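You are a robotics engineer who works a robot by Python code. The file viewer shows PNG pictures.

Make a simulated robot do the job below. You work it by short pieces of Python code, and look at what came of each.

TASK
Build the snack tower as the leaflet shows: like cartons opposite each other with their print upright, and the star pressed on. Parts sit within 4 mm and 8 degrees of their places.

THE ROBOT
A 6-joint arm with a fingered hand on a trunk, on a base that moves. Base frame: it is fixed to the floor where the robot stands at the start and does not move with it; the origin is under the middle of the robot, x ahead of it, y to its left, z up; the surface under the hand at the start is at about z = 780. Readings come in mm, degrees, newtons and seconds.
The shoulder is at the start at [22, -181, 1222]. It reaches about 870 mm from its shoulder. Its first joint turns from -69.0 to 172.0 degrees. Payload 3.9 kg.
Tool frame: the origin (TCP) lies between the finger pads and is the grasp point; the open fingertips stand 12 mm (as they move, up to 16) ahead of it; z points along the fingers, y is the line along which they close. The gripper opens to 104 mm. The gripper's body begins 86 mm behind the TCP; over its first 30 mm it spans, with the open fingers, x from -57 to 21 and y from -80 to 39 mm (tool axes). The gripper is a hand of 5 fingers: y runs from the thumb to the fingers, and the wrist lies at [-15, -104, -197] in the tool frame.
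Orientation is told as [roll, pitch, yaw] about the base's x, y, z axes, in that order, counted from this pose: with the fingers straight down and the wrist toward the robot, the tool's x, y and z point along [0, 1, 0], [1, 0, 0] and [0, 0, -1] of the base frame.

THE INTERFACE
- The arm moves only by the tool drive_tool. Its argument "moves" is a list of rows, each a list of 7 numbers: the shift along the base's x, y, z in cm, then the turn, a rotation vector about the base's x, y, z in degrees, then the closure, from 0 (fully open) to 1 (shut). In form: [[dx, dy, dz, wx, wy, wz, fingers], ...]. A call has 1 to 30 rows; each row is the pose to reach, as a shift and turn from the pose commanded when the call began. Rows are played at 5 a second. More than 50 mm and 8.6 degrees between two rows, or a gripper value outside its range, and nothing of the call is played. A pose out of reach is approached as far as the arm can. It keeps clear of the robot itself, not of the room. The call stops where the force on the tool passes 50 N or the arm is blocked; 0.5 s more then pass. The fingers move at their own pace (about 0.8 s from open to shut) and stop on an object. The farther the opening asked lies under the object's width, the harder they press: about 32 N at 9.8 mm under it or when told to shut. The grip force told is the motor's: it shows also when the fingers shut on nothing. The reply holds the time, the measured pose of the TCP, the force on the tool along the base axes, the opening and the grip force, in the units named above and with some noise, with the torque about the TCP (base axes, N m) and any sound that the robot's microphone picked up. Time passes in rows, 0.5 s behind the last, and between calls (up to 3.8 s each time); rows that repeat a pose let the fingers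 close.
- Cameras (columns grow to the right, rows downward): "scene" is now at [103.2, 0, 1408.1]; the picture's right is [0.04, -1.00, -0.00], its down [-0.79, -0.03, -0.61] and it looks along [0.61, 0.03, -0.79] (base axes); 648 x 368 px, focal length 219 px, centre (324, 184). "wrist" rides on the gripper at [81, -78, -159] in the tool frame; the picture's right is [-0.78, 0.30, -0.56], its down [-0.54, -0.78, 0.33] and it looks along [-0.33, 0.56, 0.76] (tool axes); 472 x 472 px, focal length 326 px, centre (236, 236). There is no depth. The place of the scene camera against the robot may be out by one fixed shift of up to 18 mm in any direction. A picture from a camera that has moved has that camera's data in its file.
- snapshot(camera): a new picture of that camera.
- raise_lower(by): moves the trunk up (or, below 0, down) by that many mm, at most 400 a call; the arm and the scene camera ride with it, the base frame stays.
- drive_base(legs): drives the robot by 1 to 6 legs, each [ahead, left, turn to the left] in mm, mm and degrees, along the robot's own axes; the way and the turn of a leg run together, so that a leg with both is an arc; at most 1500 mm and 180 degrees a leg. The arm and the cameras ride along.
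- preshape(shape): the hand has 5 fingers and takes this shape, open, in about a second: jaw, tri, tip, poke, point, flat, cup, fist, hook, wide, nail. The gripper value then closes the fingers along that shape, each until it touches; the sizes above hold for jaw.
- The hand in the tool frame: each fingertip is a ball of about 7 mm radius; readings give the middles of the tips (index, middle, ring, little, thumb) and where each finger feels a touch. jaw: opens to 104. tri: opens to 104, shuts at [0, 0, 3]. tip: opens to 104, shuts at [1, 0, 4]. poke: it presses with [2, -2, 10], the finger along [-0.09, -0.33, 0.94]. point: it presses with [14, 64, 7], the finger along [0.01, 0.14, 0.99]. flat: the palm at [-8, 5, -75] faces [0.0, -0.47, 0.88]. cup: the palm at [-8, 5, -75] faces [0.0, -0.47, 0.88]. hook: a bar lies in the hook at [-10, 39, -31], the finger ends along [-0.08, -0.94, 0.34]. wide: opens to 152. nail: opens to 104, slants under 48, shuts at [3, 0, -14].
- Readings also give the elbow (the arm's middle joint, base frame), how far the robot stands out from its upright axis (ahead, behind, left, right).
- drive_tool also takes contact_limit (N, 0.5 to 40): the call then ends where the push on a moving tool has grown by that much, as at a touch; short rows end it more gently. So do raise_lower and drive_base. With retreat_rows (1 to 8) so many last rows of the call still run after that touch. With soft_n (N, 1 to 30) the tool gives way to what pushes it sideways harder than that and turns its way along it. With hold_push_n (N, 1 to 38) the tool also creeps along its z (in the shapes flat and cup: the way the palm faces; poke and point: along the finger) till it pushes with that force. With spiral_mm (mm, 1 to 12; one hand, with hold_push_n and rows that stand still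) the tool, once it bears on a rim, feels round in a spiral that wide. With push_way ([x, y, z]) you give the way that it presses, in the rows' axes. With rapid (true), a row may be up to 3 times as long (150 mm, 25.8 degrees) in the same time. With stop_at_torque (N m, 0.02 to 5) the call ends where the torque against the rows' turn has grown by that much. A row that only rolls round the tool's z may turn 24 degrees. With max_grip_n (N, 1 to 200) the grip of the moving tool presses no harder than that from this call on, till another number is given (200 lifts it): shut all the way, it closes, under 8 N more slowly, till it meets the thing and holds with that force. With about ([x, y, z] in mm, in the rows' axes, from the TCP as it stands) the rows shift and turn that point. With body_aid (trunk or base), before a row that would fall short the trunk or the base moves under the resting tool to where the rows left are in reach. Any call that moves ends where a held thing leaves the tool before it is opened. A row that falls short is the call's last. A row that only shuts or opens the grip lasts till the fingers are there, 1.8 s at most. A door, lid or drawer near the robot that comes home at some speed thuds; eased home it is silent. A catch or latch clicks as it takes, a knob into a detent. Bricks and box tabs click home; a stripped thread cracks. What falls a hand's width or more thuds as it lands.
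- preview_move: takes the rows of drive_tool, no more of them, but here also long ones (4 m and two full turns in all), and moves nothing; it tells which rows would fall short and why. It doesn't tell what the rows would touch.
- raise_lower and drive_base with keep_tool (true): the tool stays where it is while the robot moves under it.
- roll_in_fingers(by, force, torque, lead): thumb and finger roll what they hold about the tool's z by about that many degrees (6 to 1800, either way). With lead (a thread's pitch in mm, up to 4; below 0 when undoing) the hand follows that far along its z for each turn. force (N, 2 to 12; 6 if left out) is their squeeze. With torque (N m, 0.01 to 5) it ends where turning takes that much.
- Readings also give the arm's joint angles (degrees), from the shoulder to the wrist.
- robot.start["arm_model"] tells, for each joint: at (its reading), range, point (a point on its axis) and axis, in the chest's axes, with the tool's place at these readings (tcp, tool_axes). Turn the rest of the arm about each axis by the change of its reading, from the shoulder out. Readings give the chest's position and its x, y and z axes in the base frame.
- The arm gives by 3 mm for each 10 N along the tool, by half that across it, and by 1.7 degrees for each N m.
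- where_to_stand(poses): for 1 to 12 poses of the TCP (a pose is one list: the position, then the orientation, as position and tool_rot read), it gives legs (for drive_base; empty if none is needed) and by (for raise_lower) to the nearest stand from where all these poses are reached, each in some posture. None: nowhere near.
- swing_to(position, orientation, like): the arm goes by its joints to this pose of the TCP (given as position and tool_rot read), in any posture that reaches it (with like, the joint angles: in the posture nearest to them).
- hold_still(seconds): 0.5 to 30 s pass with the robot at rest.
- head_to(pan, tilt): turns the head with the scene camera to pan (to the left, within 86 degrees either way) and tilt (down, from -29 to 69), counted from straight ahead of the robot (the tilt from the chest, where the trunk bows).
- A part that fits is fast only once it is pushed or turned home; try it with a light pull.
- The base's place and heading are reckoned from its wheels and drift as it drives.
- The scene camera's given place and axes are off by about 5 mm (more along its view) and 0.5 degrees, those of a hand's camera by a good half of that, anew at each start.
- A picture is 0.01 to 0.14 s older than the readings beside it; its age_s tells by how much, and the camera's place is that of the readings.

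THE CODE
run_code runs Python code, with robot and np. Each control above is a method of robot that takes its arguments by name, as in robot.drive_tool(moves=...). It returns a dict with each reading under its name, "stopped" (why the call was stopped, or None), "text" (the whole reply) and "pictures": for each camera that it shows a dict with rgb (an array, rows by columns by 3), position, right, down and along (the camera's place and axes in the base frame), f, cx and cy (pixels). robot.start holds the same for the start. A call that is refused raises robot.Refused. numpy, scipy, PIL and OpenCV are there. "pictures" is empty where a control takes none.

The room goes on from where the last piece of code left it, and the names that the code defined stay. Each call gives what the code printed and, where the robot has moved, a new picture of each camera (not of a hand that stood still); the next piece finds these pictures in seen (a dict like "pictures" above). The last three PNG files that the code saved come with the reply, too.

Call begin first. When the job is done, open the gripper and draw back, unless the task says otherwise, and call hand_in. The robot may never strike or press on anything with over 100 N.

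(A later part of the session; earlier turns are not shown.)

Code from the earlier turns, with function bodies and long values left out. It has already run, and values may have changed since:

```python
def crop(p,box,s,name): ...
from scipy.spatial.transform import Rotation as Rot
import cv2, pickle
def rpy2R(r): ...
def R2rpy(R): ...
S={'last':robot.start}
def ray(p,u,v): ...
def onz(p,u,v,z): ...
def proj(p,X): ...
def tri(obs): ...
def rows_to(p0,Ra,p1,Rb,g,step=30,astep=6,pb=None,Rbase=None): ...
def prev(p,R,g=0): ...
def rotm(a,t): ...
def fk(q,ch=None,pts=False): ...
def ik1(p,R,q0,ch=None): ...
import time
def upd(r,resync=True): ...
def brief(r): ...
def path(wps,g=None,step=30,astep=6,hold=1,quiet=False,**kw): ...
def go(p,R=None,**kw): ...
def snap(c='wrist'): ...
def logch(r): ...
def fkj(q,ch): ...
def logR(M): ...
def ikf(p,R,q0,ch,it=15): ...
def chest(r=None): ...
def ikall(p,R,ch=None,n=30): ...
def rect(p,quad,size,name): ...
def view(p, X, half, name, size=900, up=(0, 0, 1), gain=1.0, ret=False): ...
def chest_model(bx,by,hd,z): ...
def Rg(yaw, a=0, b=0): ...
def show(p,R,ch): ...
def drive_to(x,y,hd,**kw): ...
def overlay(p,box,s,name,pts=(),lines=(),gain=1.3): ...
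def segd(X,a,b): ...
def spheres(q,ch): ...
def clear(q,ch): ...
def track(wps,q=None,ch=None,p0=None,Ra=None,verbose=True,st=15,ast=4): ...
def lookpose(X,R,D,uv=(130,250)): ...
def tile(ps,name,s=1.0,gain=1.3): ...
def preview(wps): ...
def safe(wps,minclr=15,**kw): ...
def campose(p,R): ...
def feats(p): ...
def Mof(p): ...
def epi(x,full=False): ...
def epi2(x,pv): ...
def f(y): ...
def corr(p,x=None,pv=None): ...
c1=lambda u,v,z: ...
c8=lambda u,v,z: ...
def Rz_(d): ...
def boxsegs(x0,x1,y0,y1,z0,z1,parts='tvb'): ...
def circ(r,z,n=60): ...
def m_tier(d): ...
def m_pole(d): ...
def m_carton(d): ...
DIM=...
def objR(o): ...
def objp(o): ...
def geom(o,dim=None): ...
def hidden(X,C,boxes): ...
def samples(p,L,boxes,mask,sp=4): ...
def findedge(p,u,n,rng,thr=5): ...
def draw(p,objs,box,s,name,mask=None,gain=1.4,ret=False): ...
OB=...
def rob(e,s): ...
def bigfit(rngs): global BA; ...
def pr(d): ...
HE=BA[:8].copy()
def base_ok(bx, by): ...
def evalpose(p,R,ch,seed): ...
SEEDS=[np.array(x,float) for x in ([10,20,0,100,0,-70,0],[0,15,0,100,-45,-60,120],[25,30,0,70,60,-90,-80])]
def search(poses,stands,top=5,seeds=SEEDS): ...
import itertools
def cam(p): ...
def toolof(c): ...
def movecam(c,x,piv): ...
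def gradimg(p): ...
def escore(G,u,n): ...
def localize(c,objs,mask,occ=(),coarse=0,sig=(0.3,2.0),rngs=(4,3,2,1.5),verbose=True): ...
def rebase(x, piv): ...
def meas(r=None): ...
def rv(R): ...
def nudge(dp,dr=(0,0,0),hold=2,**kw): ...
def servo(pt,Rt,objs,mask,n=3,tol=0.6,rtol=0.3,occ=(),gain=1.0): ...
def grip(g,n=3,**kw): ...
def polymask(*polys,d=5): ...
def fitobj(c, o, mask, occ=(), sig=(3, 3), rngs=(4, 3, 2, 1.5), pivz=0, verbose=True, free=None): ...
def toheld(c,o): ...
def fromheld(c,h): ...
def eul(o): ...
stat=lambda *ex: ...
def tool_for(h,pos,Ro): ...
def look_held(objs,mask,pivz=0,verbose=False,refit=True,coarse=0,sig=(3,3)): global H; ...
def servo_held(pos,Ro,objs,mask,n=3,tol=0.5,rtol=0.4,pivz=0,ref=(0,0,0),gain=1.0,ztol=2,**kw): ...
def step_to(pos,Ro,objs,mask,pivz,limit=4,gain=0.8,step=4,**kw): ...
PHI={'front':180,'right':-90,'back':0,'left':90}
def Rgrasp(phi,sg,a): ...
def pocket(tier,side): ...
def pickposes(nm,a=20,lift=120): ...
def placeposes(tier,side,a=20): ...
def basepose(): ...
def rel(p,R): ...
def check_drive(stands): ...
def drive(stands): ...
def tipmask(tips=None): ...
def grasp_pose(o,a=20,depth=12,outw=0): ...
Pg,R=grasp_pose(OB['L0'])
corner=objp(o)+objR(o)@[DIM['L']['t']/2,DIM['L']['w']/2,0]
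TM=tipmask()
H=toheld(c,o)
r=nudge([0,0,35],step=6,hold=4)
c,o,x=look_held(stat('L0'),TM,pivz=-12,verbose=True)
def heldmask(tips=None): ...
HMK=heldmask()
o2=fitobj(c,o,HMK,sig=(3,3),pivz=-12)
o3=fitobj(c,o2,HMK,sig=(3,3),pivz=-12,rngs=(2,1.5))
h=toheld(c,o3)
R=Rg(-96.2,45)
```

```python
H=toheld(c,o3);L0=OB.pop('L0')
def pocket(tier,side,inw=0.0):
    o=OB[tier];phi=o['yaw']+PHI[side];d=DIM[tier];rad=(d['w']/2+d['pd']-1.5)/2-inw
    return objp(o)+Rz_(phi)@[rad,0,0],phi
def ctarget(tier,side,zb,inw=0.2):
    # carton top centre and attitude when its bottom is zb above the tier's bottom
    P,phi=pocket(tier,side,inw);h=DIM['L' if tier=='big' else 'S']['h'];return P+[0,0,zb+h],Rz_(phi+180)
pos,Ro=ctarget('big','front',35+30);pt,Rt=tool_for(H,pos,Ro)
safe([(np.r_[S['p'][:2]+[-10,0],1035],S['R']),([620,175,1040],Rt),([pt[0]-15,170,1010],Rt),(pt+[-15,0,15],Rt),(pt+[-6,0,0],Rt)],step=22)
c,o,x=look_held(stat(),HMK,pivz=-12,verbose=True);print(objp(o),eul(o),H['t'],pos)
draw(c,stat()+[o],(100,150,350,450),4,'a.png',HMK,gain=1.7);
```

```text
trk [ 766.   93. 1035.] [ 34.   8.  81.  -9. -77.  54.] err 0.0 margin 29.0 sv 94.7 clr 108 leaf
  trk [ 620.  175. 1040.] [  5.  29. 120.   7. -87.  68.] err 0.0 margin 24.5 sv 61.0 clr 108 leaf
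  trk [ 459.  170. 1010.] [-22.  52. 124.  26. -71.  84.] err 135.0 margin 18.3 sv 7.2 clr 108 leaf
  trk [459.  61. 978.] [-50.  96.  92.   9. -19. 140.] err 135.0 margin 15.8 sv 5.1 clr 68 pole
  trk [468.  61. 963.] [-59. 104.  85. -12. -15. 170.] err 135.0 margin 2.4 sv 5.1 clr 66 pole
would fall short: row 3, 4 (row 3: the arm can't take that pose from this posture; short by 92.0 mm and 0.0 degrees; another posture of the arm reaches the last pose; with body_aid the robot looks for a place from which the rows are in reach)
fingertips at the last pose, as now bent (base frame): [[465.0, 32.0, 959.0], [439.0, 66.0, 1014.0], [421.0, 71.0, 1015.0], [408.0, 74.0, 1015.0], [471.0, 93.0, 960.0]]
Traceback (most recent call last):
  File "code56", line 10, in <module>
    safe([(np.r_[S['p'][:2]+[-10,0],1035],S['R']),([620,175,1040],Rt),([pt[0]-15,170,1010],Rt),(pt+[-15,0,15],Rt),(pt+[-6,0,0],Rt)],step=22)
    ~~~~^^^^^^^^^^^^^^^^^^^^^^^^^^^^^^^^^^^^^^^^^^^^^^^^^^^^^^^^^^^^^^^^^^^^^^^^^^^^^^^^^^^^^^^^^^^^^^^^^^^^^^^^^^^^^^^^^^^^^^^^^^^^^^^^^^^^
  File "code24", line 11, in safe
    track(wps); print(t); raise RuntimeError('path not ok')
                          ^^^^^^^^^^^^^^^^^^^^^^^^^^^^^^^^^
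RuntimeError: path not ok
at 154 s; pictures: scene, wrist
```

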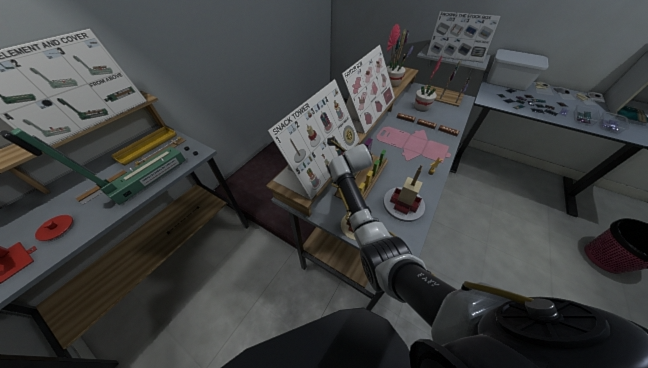

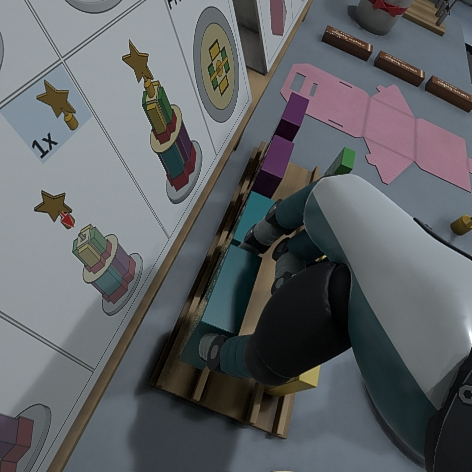

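```python
safe([(np.r_[S['p'][:2]+[-10,0],1035],S['R']),([620,180,1045],Rt)],step=22)
drive([(400,755,-45)])
c=cam(snap());c,x,piv=localize(c,stat(),HMK,occ=[fromheld(c,H)],coarse=15);rebase(x,piv)
c,o,x=look_held(stat(),HMK,pivz=-12,verbose=True);print(objp(o),eul(o),H['t'])
pos,Ro=ctarget('big','front',35+30);pt,Rt=tool_for(H,pos,Ro)
safe([([pt[0]-12,pt[1]+20,1010],Rt),(pt+[-8,0,15],Rt),(pt+[-5,0,0],Rt)],step=18)
c,o,x=look_held(stat(),HMK,pivz=-12,verbose=True);print(objp(o),eul(o),H['t'],pos)
draw(c,stat()+[o],(100,150,350,450),4,'a.png',HMK,gain=1.7);
```

```text
stop: None | p [619.0, 179.7, 1044.5] rot [20.4, -0.2, -96.3] F [-0.4, -0.3, -0.7] M [0.01, -0.04, -0.01] gap 45.6 grip 6.7 q [5.2, 28.9, 0.0, 120.9, 7.0, -88.9, 67.4]
drive clr (np.float64(148.8947961198212), 'pole') base ok True tcp x max 626.0 min dist pole 119.0 z 1047.0
stop: None | p [465.0, 163.0, 1044.3] rot [20.4, -0.2, -95.8] F [-0.2, -0.3, -0.4] M [0.01, 0.03, -0.05] gap 45.6 grip 7.3 q [5.1, 28.9, 0.0, 121.0, 7.0, -88.9, 67.4]
base [396.7, 747.3, -44.5]
  loc rot [ 0.02 -0.   -0.16] shift [-1.16  1.5  -0.03] n 723 med 0.17 in 0.85
  loc rot [ 0.02  0.01 -0.  ] shift [0.02 0.04 0.03] n 739 med 0.17 in 0.85
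  obj rot [ 0.31 -0.22 -0.16] shift [ 0.04 -0.42 -0.29] sd [0.1  0.08 0.16 0.1  0.19 0.47] n 169 med 0.13 in 0.76
[ 469.42  162.06 1052.25] [ 0.72 -0.22 -6.15] [ 4.78  0.95 -7.08]
stop: None | p [472.0, 62.9, 963.7] rot [20.2, -0.7, -95.7] F [0.5, -0.4, -0.5] M [-0.05, -0.01, 0.02] gap 45.6 grip 7.0 q [14.4, 27.2, 0.0, 90.9, 7.7, -67.7, 59.6]
  loc rot [-0.05  0.03  0.12] shift [1.16 0.43 1.3 ] n 602 med 0.2 in 0.87
  obj rot [ 0.07  0.32 -0.13] shift [0.27 0.35 0.77] sd [0.12 0.08 0.15 0.08 0.2  0.46] n 169 med 0.16 in 0.88
[476.4   60.46 973.32] [ 0.28  0.31 -6.16] [ 5.33  0.59 -7.7 ] [477.52  58.6  972.  ]
at 164 s; pictures: scene, wrist, a.png
```

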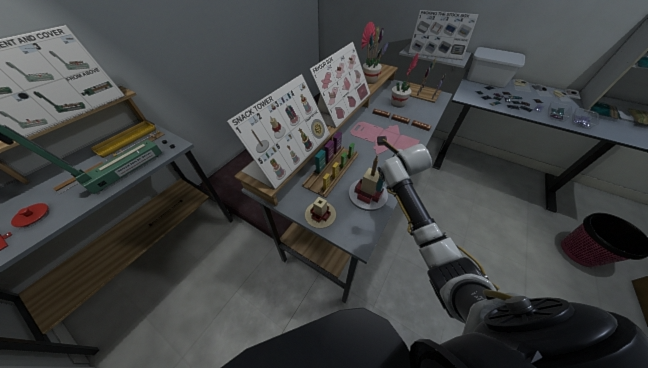

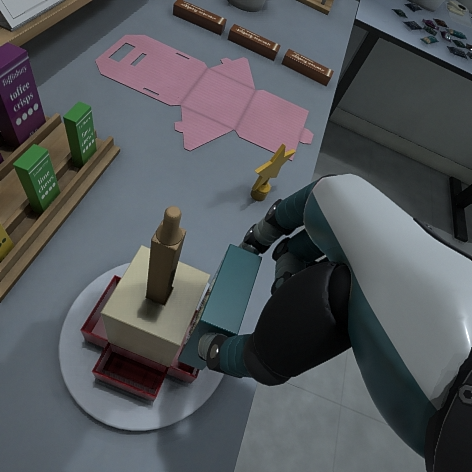

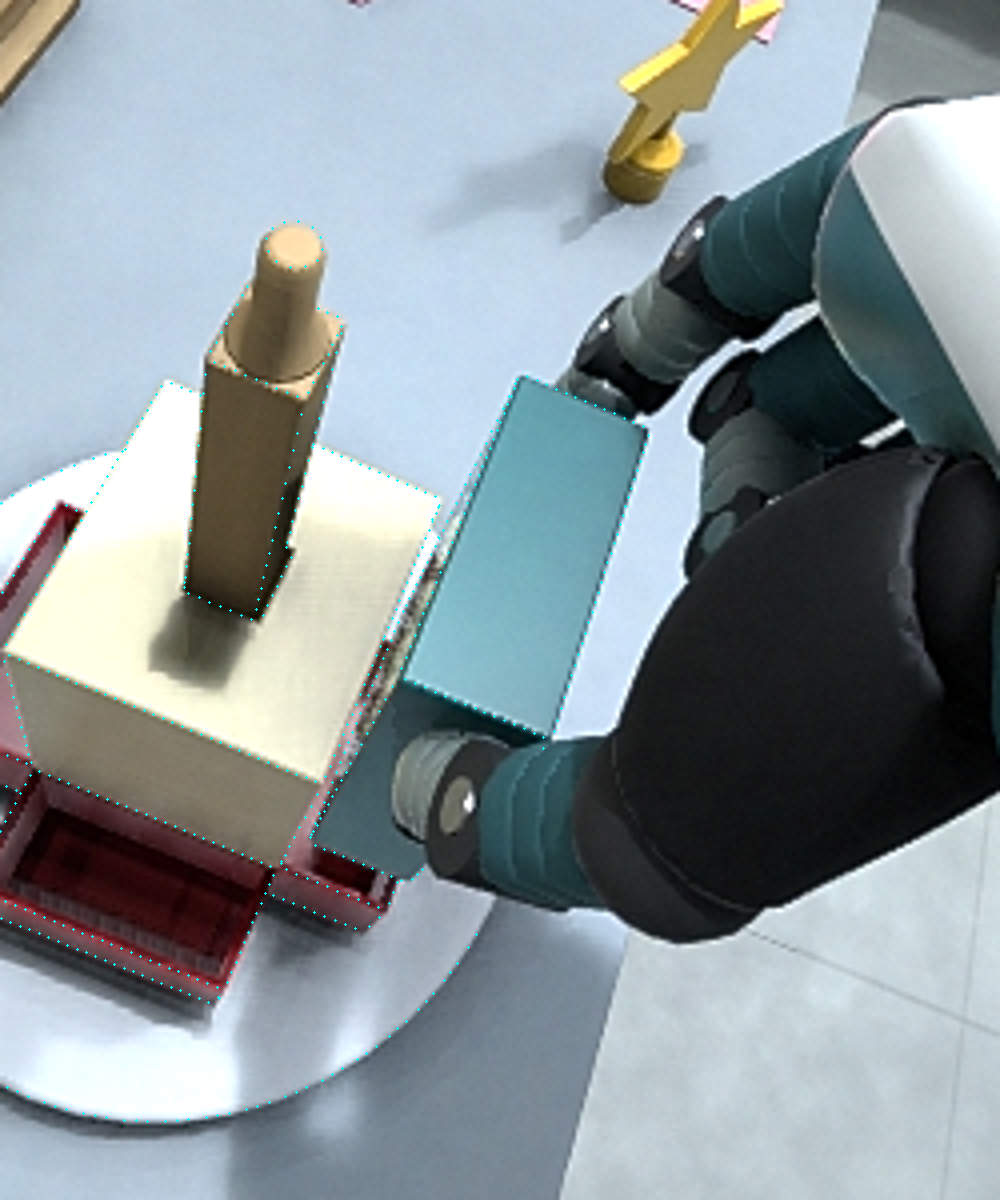

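```python
tower=lambda:[OB['big'],OB['pole']]
def berr(o,pos,Ro):
    h=DIM[o['m']]['h'];return Ro.T@(pos-Ro@[0,0,h]-objp(o)+objR(o)@[0,0,h]),Ro.T@rv(Ro@objR(o).T)
def cstep(tier,side,zb,objs,limit=None,gain=1.0,rgain=0.7,step=4,move=True):
    c,o,x=look_held(objs,HMK,pivz=-12,sig=(1.5,1.0));pos,Ro=ctarget(tier,side,zb);e,er=berr(o,pos,Ro)
    print('  bottom err (in,along,z)',e,'rot',er,end=' ')
    if not move: print();return c,o,e,er
    p,R=toolof(c);h=DIM[o['m']]['h'];B=objp(o)-objR(o)@[0,0,h]
    dr=Ro@er*rgain;Rm=Rot.from_rotvec(np.radians(dr)).as_matrix();d=Ro@(e*[gain,gain,1])-(Rm@(B-p)-(B-p))
    assert np.linalg.norm(d[:2])<9
    kw={} if limit is None else dict(contact_limit=limit)
    r=nudge(d,dr,step=step,quiet=True,hold=3,**kw);print('->',r['stopped'],'F',r.get('mean force',r['contact_force']))
    return r
r=cstep('big','front',48,stat(),limit=2.5)
r=cstep('big','front',39,stat(),limit=2.5)
c,o,e,er=cstep('big','front',39,stat(),move=False)
draw(c,stat()+[o],(130,300,250,410),8,'a.png',HMK,gain=1.7);
```

```text
bottom err (in,along,z) [  1.9   -2.3  -18.35] rot [-0.29 -0.3  -0.07] -> None F [0.13, -0.08, -0.82]
  bottom err (in,along,z) [ 0.9   1.24 -9.35] rot [0.02 0.13 0.3 ] -> None F [-0.07, 0.17, -0.65]
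  bottom err (in,along,z) [-0.5  -0.55  0.54] rot [ 0.02  0.33 -0.09]
at 167 s; pictures: scene, wrist, a.png
```

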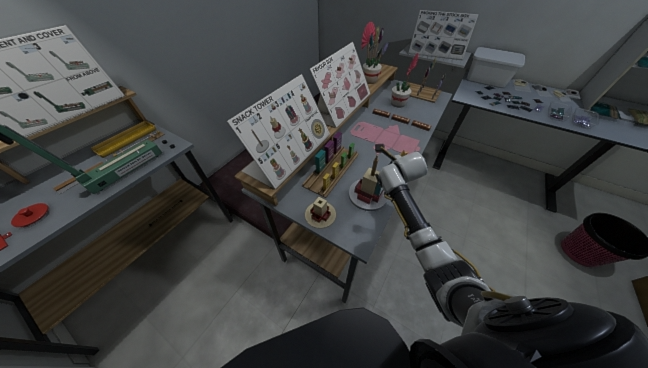

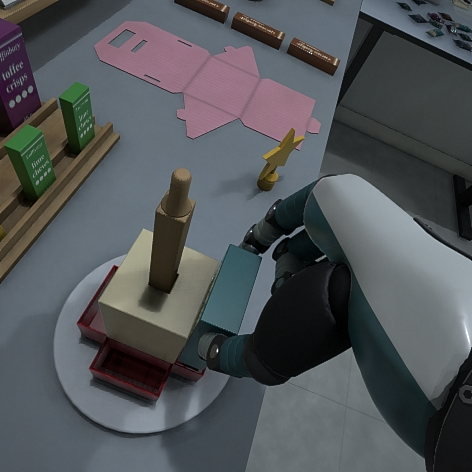

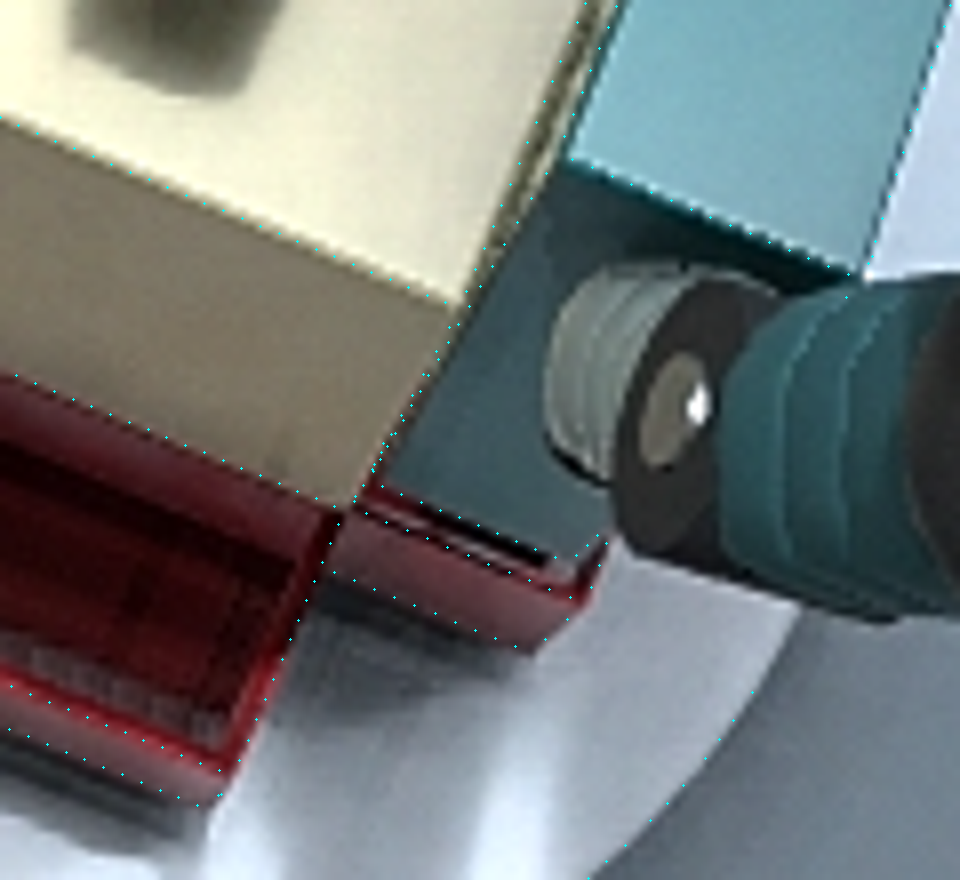

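```python
r=cstep('big','front',28,stat(),limit=2,gain=0.5,step=2)
c,o,e,er=cstep('big','front',28,stat(),move=False)
draw(c,stat()+[o],(130,300,250,410),8,'a.png',HMK,gain=1.7);
```

```text
bottom err (in,along,z) [ -0.51  -0.56 -10.49] rot [ 0.02  0.33 -0.09] -> None F [-0.28, -0.12, -0.24]
  bottom err (in,along,z) [0.73 0.68 0.93] rot [ 0.15 -0.02 -0.27]
at 169 s; pictures: scene, wrist, a.png
```

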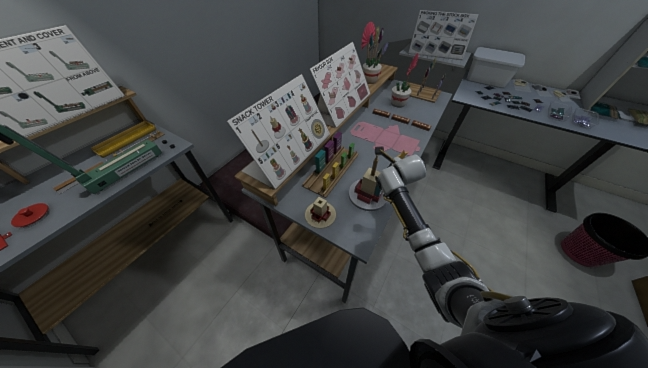

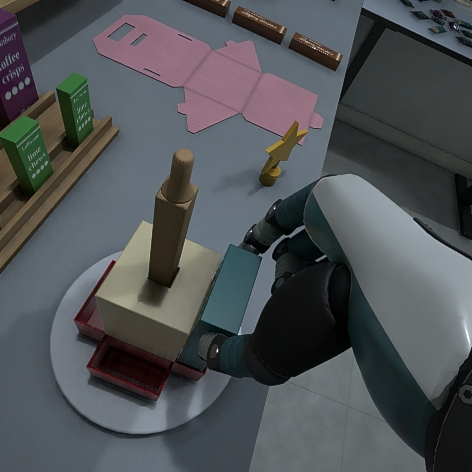

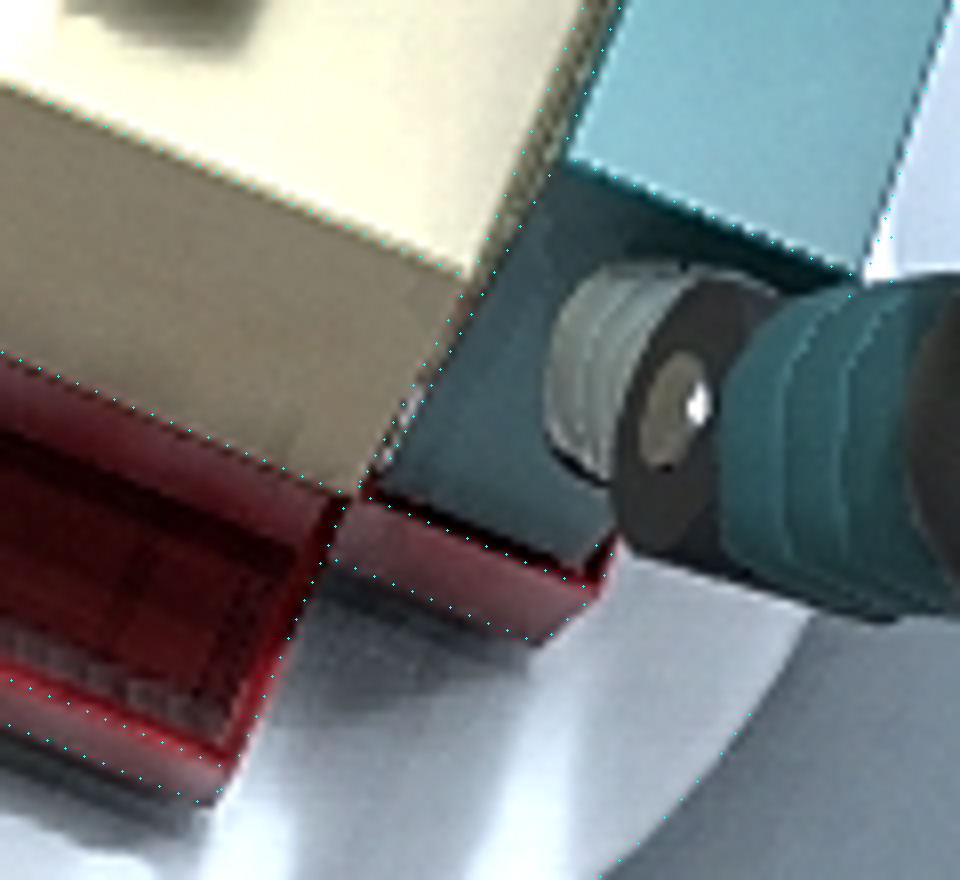

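```python
r=cstep('big','front',12,stat(),limit=2.5,gain=0.6,step=3)
if not r['stopped']: r=cstep('big','front',-3,stat(),limit=2.5,gain=0.6,step=1.5)
c,o,e,er=cstep('big','front',2,stat(),move=False);print(objp(o),'core top',OB['big']['z']+DIM['big']['h'],H['t'])
print(robot.hold_still(seconds=0.6)['mean force'])
draw(c,stat()+[o],(100,200,300,410),5,'a.png',HMK,gain=1.7);
```

```text
bottom err (in,along,z) [  0.77   1.83 -14.33] rot [ 0.58  0.03 -0.41] -> None F [0.09, -0.28, -0.67]
  bottom err (in,along,z) [ -0.37   2.75 -15.31] rot [ 1.02  0.06 -0.15] -> None F [0.13, -0.44, -0.1]
  bottom err (in,along,z) [-0.26  3.19  6.28] rot [ 1.06  0.97 -0.02] 
[475.8   57.63 902.68] core top 913.2792737590063 [ 2.26  1.65 -5.51]
[0.14, -0.7, -0.19]
at 174 s; pictures: scene, wrist, a.png
```

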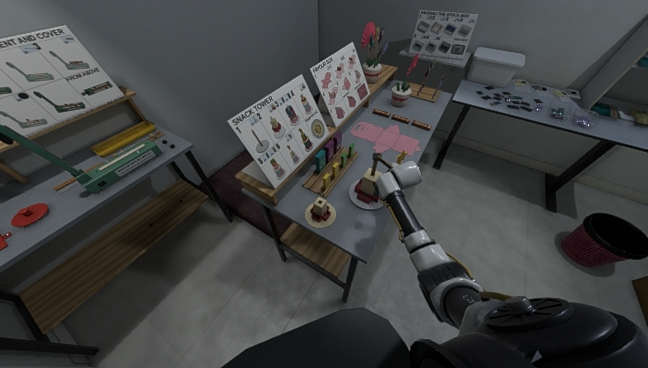

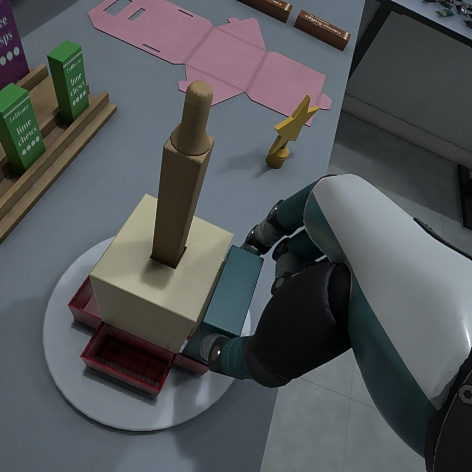

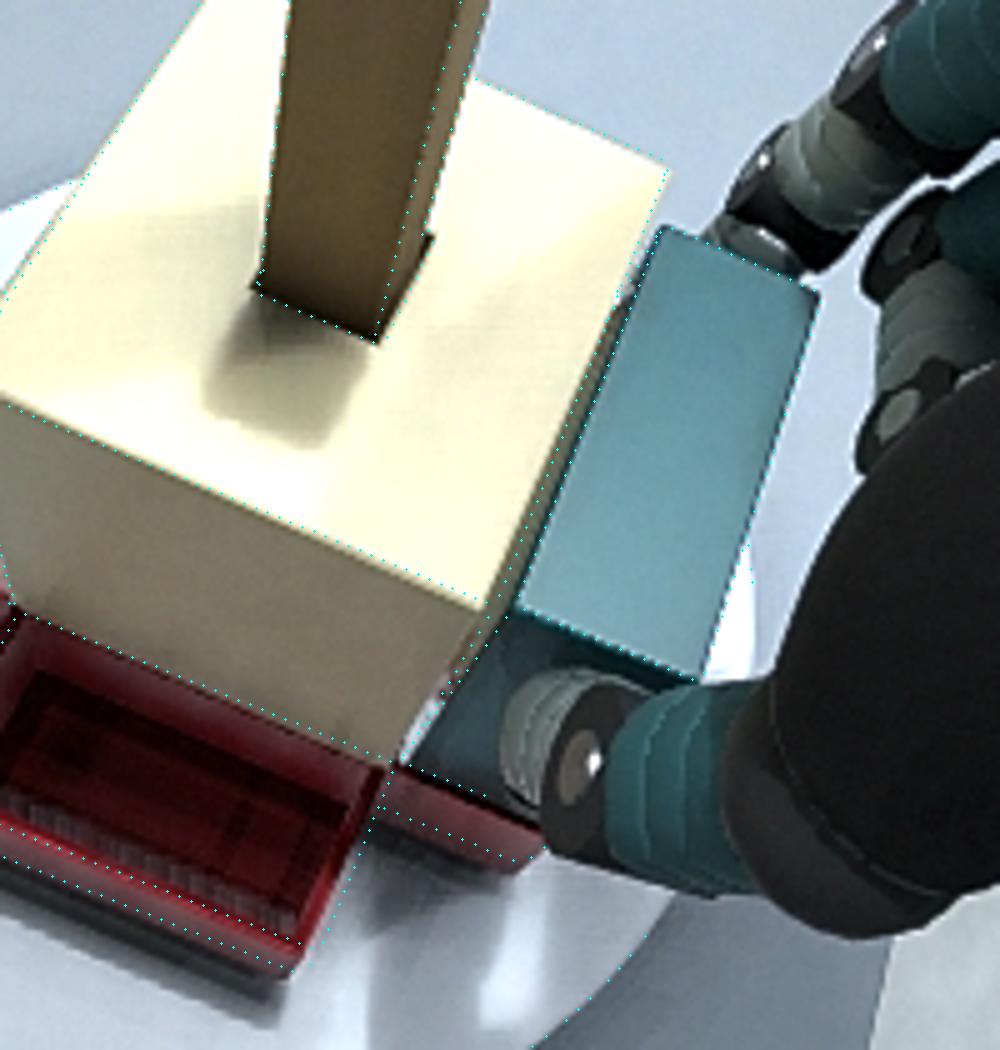

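```python
r=nudge([0,0,-8],step=1,contact_limit=2,quiet=True)
print(robot.hold_still(seconds=0.6)['mean force'])
c=cam(snap());c,x,piv=localize(c,stat('big'),HMK,occ=[fromheld(c,H),OB['big']])
o=fitobj(c,fromheld(c,H),HMK,occ=tower(),pivz=-12,sig=(.5,2));print(objp(o),eul(o))
b=fitobj(c,OB['big'],HMK,occ=[o,OB['pole']],sig=(.3,.3,3,2,2,.5));print(objp(b),eul(b),pr(OB['big']),pr(OB['pole']))
```

```text
!! t: 175.5
position: [472.9, 61.0, 895.8]
tool_rot: [19.8, 0.1, -96.3]
contact_force: [0.6, -0.4, 0.0]
moment: [-0.02, 0.01, -0.02]
finger_gap: 46.2
grip_force: 7.1
shape: tip
fingertips: [[0.0, 28.7, 4.0], [-7.6, -2.1, -57.7], [-25.3, -5.7, -65.1], [-36.9, -5.9, -70.4], [-1.8, -33.1, 3.2]]
touch: [[-1.3, 24.1, 3.9], -, -, -, [-0.5, -27.9, 2.0]]
joint angles: [14.3, 23.2, 0.0, 79.7, 4.1, -57.2, 59.0]
elbow: [262.1, 451.1, 1060.6]
joints allow a turn about the tool's z of: [90.0, -100.0]
trunk travel left (down, up): [-452.0, 5.0]
robot x, y, heading: [396.7, 747.3, -44.5]
stands out: [572.0, 304.0, 284.0, 510.0]
chest position: [372.1, 767.7, 1348.0]
chest axes: [[0.712, -0.7022, -0.001], [0.7022, 0.712, 0.0031], [-0.0015, -0.0029, 1.0]]
head pan, tilt: [-20.1, 49.9]
stopped in row 3: the force on the tool changed by as much as was asked; the commanded pose now lies on the row's line, as far along as the tool got
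[-0.38, -0.27, 0.29]
  loc rot [-0.15 -0.06  0.05] shift [ 0.64 -0.64  1.87] n 357 med 0.17 in 0.87
  obj rot [-0.27 -0.07  0.04] shift [-0.01  0.04 -0.24] sd [0.4  0.28 0.19 0.14 0.32 0.61] n 108 med 0.15 in 0.87
[475.38  57.75 902.08] [-1.37 -1.09 -6.19]
  obj rot [ 0.18 -0.19 -1.75] shift [0.65 0.71 0.13] sd [0.04 0.07 0.08 0.12 0.07 0.18] n 414 med 0.13 in 0.78
[518.71  54.88 797.13] [ 0.2  -0.17 -7.99] {'x': 518.06, 'y': 54.17, 'z': 797.0, 'yaw': -6.23} {'x': 518.57, 'y': 54.22, 'z': 781.2, 'yaw': -5.43}
at 176 s; pictures: scene, wrist
```

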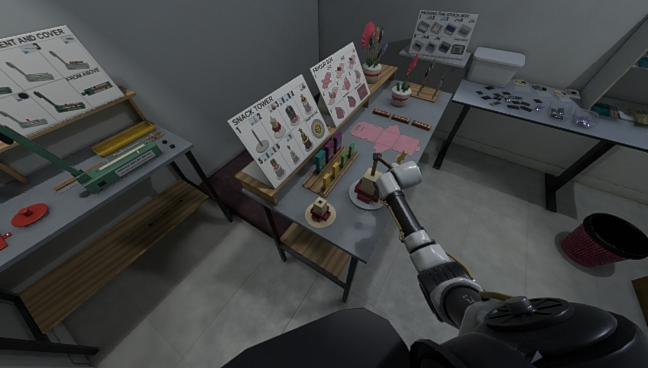

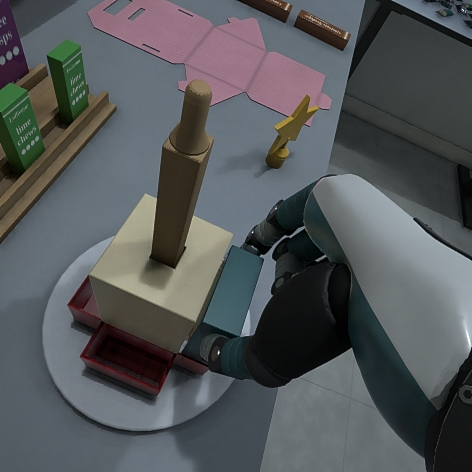

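```python
r=grip(0.44,4);print(r['finger_gap']);TM=tipmask()
OB['big'].update(x=b['x'],y=b['y'],yaw=eul(b)[2])
out=Rz_(OB['big']['yaw'])@[-1,0,0]
safe([(S['p']+[0,0,25]+3*out,S['R']),(S['p']+[0,20,70]+45*out,Rg(-96,35))],step=12)
DIM['L']['h']=104
P,phi=pocket('big','front');OB['cF']=dict(m='L',x=P[0],y=P[1],z=902.3,yaw=phi+180)
def refit(names,c,mask,show=True):
    for n in names:
        o=fitobj(c,OB[n],mask,occ=stat(n),sig=(.1,.1,3,2,2,.7) if n in('big','small','pole') else (1,1,2,2,2,2),verbose=False,pivz=0)
        e=eul(o);print(n,objp(o),e,'moved',objp(o)-objp(OB[n]))
        OB[n].update(x=o['x'],y=o['y'],yaw=e[2])
        if n not in('big','small','pole'):
            l=Rot.from_matrix(Rz_(-e[2])@objR(o)).as_rotvec(degrees=True);OB[n].update(z=o['z'],rx=l[0],ry=l[1])
c,x,piv=localize(cam(snap()),stat('cF'),TM,occ=[OB['cF']]);refit(['big','cF'],c,TM)
draw(c,stat(),(50,200,300,472),4,'a.png',TM,gain=1.7);
```

```text
59.2
stop: None | p [427.4, 86.0, 966.9] rot [35.4, 0.2, -96.3] F [-0.2, 0.1, -0.7] M [0.01, -0.02, -0.01] gap 59.2 grip 0.0 q [-5.8, 43.3, 0.0, 101.4, 20.5, -47.6, 80.0]
  loc rot [-0.09 -0.02 -0.05] shift [ 0.51 -0.23  0.38] n 653 med 0.21 in 0.86
big [518.36  54.97 797.33] [ 0.13  0.03 -8.01] moved [-0.35  0.09  0.33]
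cF [478.84  59.63 903.85] [-0.07  0.16 -6.23] moved [ 0.71 -0.95  1.55]
at 180 s; pictures: scene, wrist, a.png
```

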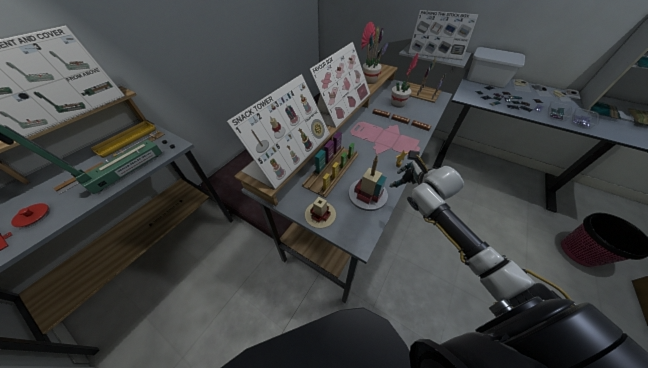

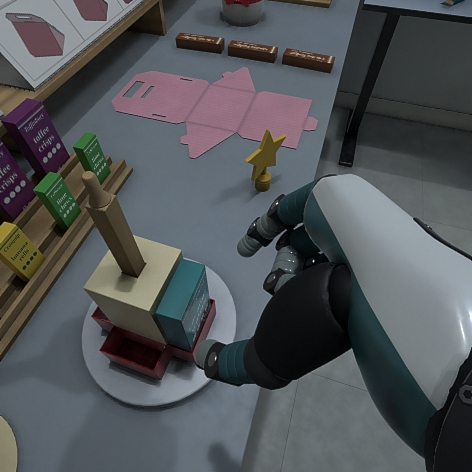

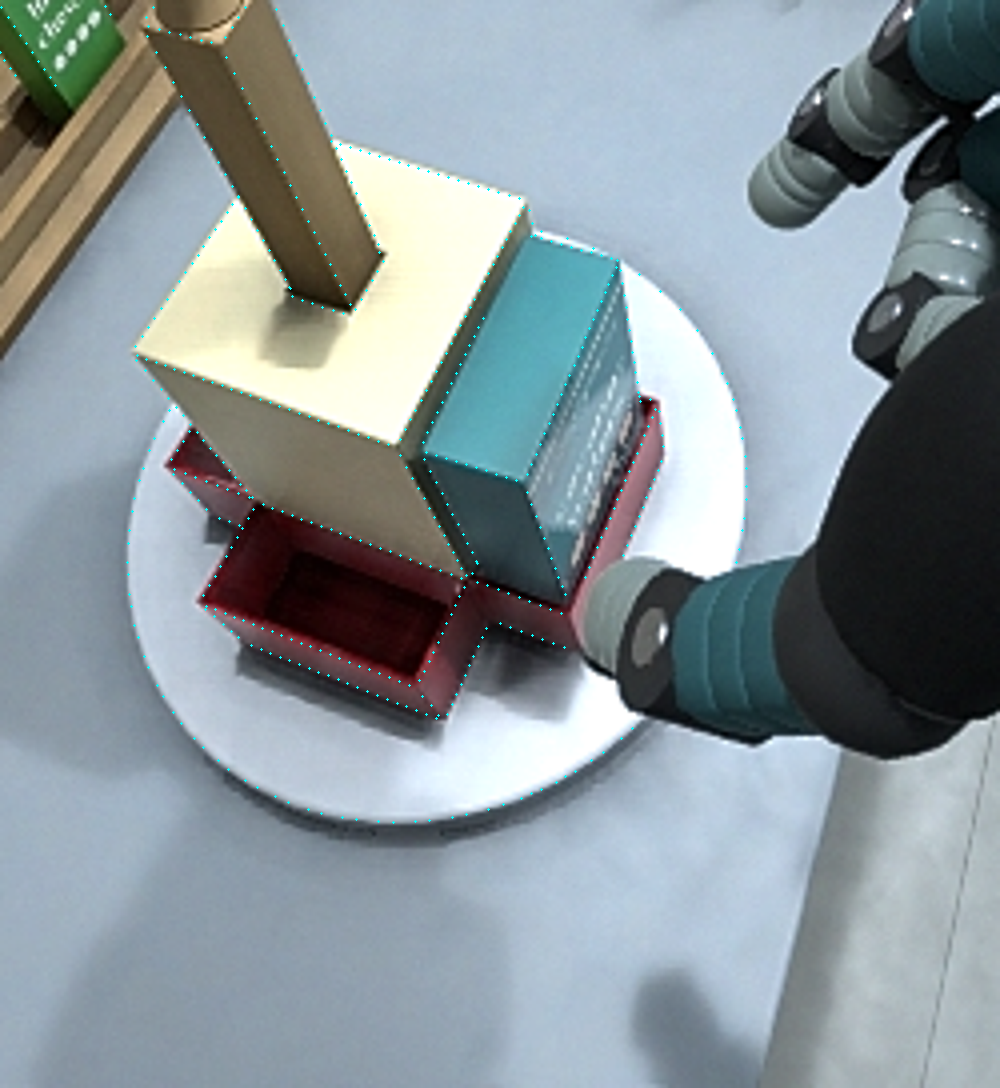

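```python
DIM['L']['h']=104.5
def placeposes(tier,side,a=20):
    P,phi=pocket(tier,side);R=Rgrasp(phi,1,a);h=94 if tier=='big' else 68;return [(P+[0,0,h],R),(P+[0,0,h+110],R)]
t0=time.time()
LS=list(itertools.product([460,540,620,700,780],[670,720,770,820],[-75,-60,-45,-30,-15],[1350]))
for a in (20,30):
    print('pick');search(pickposes('L2',a),LS,top=4,seeds=SEEDS[:1])
    print('left');search(placeposes('big','left',a),LS,top=4,seeds=SEEDS[1:2])
print(time.time()-t0)
```

```text
pick
39.3 (700, 670, -45, 1350) [[22, 26, 64, 10, -49, 52], [23, 33, 85, 16, -70, 54]]
36.0 (780, 670, -45, 1350) [[12, 36, 71, 21, -46, 52], [10, 49, 90, 30, -63, 61]]
34.6 (620, 670, -30, 1350) [[11, 36, 69, 10, -49, 71], [9, 49, 90, 21, -68, 76]]
30.7 (540, 670, -30, 1350) [[26, 26, 56, 0, -49, 68], [26, 33, 78, 8, -71, 66]]
left
16.3 (780, 720, -75, 1350) [[30, 6, 55, -36, -84, 120], [33, 7, 72, -35, -99, 109]]
13.2 (780, 820, -45, 1350) [[17, 40, 53, -3, -85, 133], [12, 50, 74, 8, -102, 132]]
12.3 (780, 770, -60, 1350) [[26, 23, 55, -21, -86, 126], [27, 27, 73, -18, -103, 117]]
11.2 (780, 670, -75, 1350) [[20, 6, 71, -36, -89, 118], [25, 7, 86, -36, -104, 106]]
pick
33.4 (540, 670, -30, 1350) [[20, 28, 59, 7, -40, 72], [19, 37, 82, 14, -62, 74]]
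32.0 (700, 670, -45, 1350) [[18, 28, 66, 21, -41, 53], [17, 38, 87, 25, -60, 61]]
31.6 (460, 670, -15, 1350) [[12, 38, 58, 6, -39, 89], [6, 53, 83, 19, -58, 94]]
31.4 (620, 670, -45, 1350) [[28, 19, 56, 10, -40, 54], [28, 24, 79, 13, -63, 57]]
left
18.8 (780, 720, -75, 1350) [[24, 6, 61, -41, -77, 128], [27, 7, 78, -39, -92, 115]]
17.6 (780, 820, -45, 1350) [[10, 39, 60, -7, -81, 144], [4, 52, 81, 6, -97, 144]]
17.6 (780, 770, -60, 1350) [[20, 22, 61, -26, -81, 135], [21, 27, 79, -21, -97, 125]]
17.5 (780, 670, -75, 1350) [[15, 5, 75, -41, -81, 126], [19, 6, 91, -40, -96, 113]]
3.2293050289154053
at 180 s; pictures: none, as the robot has not moved
```

```python
LS=list(itertools.product([740,780,820,860,900],[650,690,730,770],[-80,-70,-60,-50,-40],[1350]))
for a in (20,25):
    search(pickposes('L2',a)+placeposes('big','left',a)[::-1],LS,top=4,seeds=SEEDS[:1])
```

```text
10.7 (900, 650, -80, 1350) [[47, 7, 36, 20, -43, 9], [45, 9, 63, 16, -68, 18], [21, 19, 87, -23, -100, 103], [18, 15, 72, -26, -83, 112]]
10.5 (900, 690, -60, 1350) [[33, 29, 49, 32, -44, 20], [31, 36, 72, 32, -65, 32], [-8, 58, 99, 19, -101, 140], [-2, 40, 81, 0, -88, 133]]
9.9 (860, 650, -80, 1350) [[47, 3, 35, 14, -42, 14], [45, 4, 63, 11, -67, 20], [23, 12, 88, -30, -101, 103], [18, 10, 73, -31, -85, 113]]
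9.2 (900, 650, -70, 1350) [[34, 18, 54, 24, -48, 18], [34, 22, 76, 23, -70, 27], [7, 36, 98, -5, -106, 118], [6, 28, 82, -13, -89, 122]]
12.7 (900, 650, -70, 1350) [[33, 20, 54, 31, -47, 16], [33, 24, 76, 29, -67, 28], [4, 37, 101, -7, -102, 123], [3, 28, 84, -16, -85, 127]]
10.3 (860, 690, -60, 1350) [[33, 26, 49, 33, -43, 22], [31, 33, 73, 32, -63, 34], [-4, 48, 101, 5, -105, 138], [-1, 35, 84, -9, -89, 136]]
10.2 (860, 650, -70, 1350) [[34, 16, 54, 25, -47, 20], [35, 19, 76, 23, -68, 29], [8, 28, 100, -16, -105, 119], [5, 22, 84, -22, -88, 125]]
10.1 (860, 650, -80, 1350) [[47, 5, 35, 22, -41, 10], [44, 6, 64, 17, -66, 21], [20, 12, 91, -31, -97, 106], [16, 10, 75, -33, -81, 117]]
at 180 s; pictures: none, as the robot has not moved
```

```python
def reloc(mask,held=False,coarse=15):
    c=cam(snap());occ=[fromheld(c,H)] if held else []
    c,x,piv=localize(c,stat(),mask,occ=occ,coarse=coarse);rebase(x,piv)
    c=cam(snap());c,x,piv=localize(c,stat(),mask,occ=occ);return c
safe([(S['p']+[20,60,30],S['R']),([465,190,1050],Rg(-95,25))])
drive([(715,685,-44.5)])
c=reloc(TM)
Pg,R=grasp_pose(OB['L2'],25)
safe([(Pg+[-20,0,120],R),(Pg+[0,0,32],R)],step=20)
c=servo(Pg+[0,0,30],R,stat(),TM,n=2,tol=0.8,rtol=0.6)
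o=fitobj(c,OB['L2'],TM,occ=stat('L2'),sig=(.3,.3,2,2,2,1));print(objp(o)-objp(OB['L2']),eul(o))
draw(c,stat(),(100,150,400,472),3,'a.png',TM);
```

```text
stop: None | p [466.6, 190.5, 1050.7] rot [25.3, 0.2, -95.1] F [0.3, -0.4, -0.1] M [0.02, 0.02, 0.01] gap 59.2 grip 0.0 q [-1.2, 32.6, 0.0, 127.7, 10.0, -85.7, 74.6]
drive clr (np.float64(141.78778839173623), 'pole') base ok True tcp x max 792.0 min dist pole 126.0 z 1054.0
stop: None | p [792.3, 125.2, 1050.7] rot [25.4, 0.2, -94.1] F [-0.1, 0.1, -0.1] M [-0.03, 0.02, -0.01] gap 59.2 grip 0.0 q [-1.2, 32.7, 0.0, 127.6, 10.1, -85.6, 74.7]
base [716.2, 682.5, -43.8]
  loc rot [-0.09 -0.17  0.2 ] shift [-0.88  1.09  0.58] n 155 med 0.13 in 0.86
  loc rot [-0.09 -0.18  0.  ] shift [-0.01  0.01  0.57] n 156 med 0.14 in 0.87
stop: None | p [762.7, -65.8, 920.1] rot [24.6, 0.0, -95.8] F [0.1, -0.2, -0.6] M [0.03, 0.01, 0.0] gap 59.2 grip 0.0 q [18.2, 32.4, 0.0, 72.2, 18.3, -50.9, 55.1]
  servo err [-3.    0.21 -4.35] [-0.39 -0.41  0.39] | loc [ 0.08  0.16 -0.25 -0.18 -0.2   2.21]
  servo err [ 1.01 -1.15  0.5 ] [ 0.07 -0.38 -0.03] | loc [ 0.12  0.24 -0.34  1.09  0.51  1.92]
  servo err [ 0.29 -0.17  0.03] [ 0.06  0.38 -0.06] | loc [ 0.2   0.14 -0.17  1.51  0.6   1.85]
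  obj rot [ 0.24  0.1  -0.19] shift [ 0.08 -0.42 -0.86] sd [0.19 0.2  0.32 0.1  0.3  0.63] n 95 med 0.24 in 0.76
[ 0.08 -0.42 -0.86] [ 0.23  0.12 -5.84]
at 191 s; pictures: scene, wrist, a.png
```

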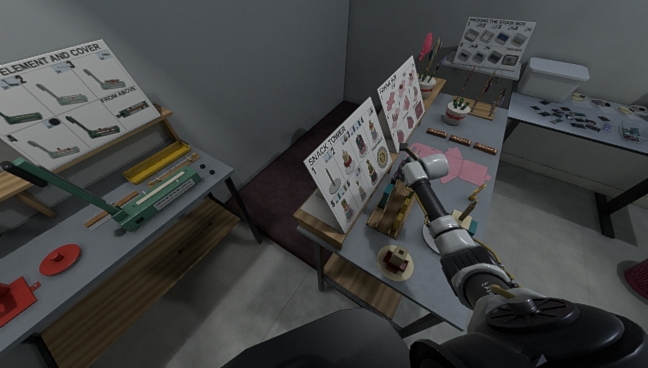

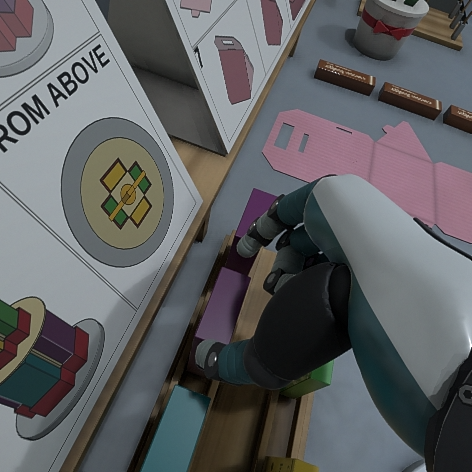

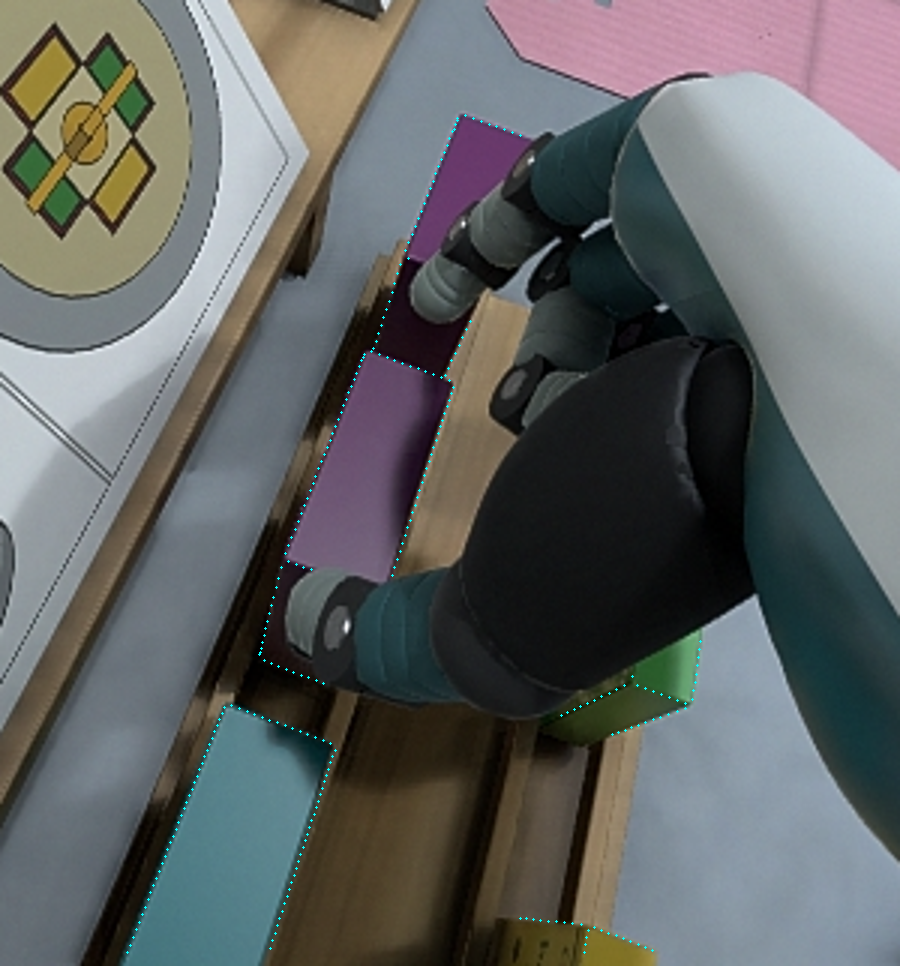

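```python
def take(nm,Pg,R,force=7,lift=35):
    global H,HMK,TM
    r=nudge([0,0,-30],step=5,contact_limit=2.5,quiet=True);assert not r['stopped']
    c=servo(Pg,R,stat(),TM,n=1,tol=1.3,rtol=0.8)
    r=grip(1.0,4,max_grip_n=force);print('gap',r['finger_gap'],r['grip_force'],r.get('touch'),r.get('mean force'))
    HMK=heldmask();ob=OB.pop(nm)
    c,x,piv=localize(cam(snap()),stat(),tipmask(),occ=[ob])
    o=fitobj(c,ob,HMK,occ=stat(),sig=(.7,.7,1.5,2,2,1),pivz=-12);H=toheld(c,o);print(objp(o),eul(o),H['t'])
    r=nudge([0,0,lift],step=6,hold=4,quiet=True);print('weight',r.get('mean force'))
    c,o,x=look_held(stat(),HMK,pivz=-12,verbose=True,sig=(1.5,1));print(objp(o),eul(o),H['t'])
    draw(c,[o],(150,210,300,410),5,'a.png',HMK,gain=2)
take('L2',Pg,R)
```

```text
servo err [-0.09  0.58 -0.1 ] [-0.08  0.4  -0.05] | loc [ 0.26  0.17 -0.24  0.78  0.11  1.29]
gap 45.5 6.9 [[0.1, 25.5, 4.4], None, None, None, [0.0, -27.8, 2.5]] [-0.07, 0.18, -0.01]
  loc rot [ 0.5  -0.33  0.05] shift [0.45 0.31 1.94] n 168 med 0.31 in 0.7
  obj rot [ 0.92 -0.31  0.19] shift [-0.49 -0.54 -0.05] sd [0.29 0.2  0.25 0.07 0.24 0.5 ] n 112 med 0.18 in 0.87
[761.09 -66.24 895.56] [ 0.94 -0.22 -5.45] [ 4.69  0.39 -6.73]
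weight [-0.09, -0.18, -0.09]
  loc rot [ 0.36  0.06 -0.22] shift [-0.62 -0.28  1.55] n 159 med 0.24 in 0.67
  obj rot [ 0.52 -0.03  0.28] shift [-0.   -0.01 -0.19] sd [0.16 0.18 0.24 0.07 0.2  0.48] n 117 med 0.18 in 0.85
[760.04 -67.1  927.95] [ 1.31  0.15 -5.42] [ 4.61  0.51 -6.56]
at 197 s; pictures: scene, wrist, a.png
```

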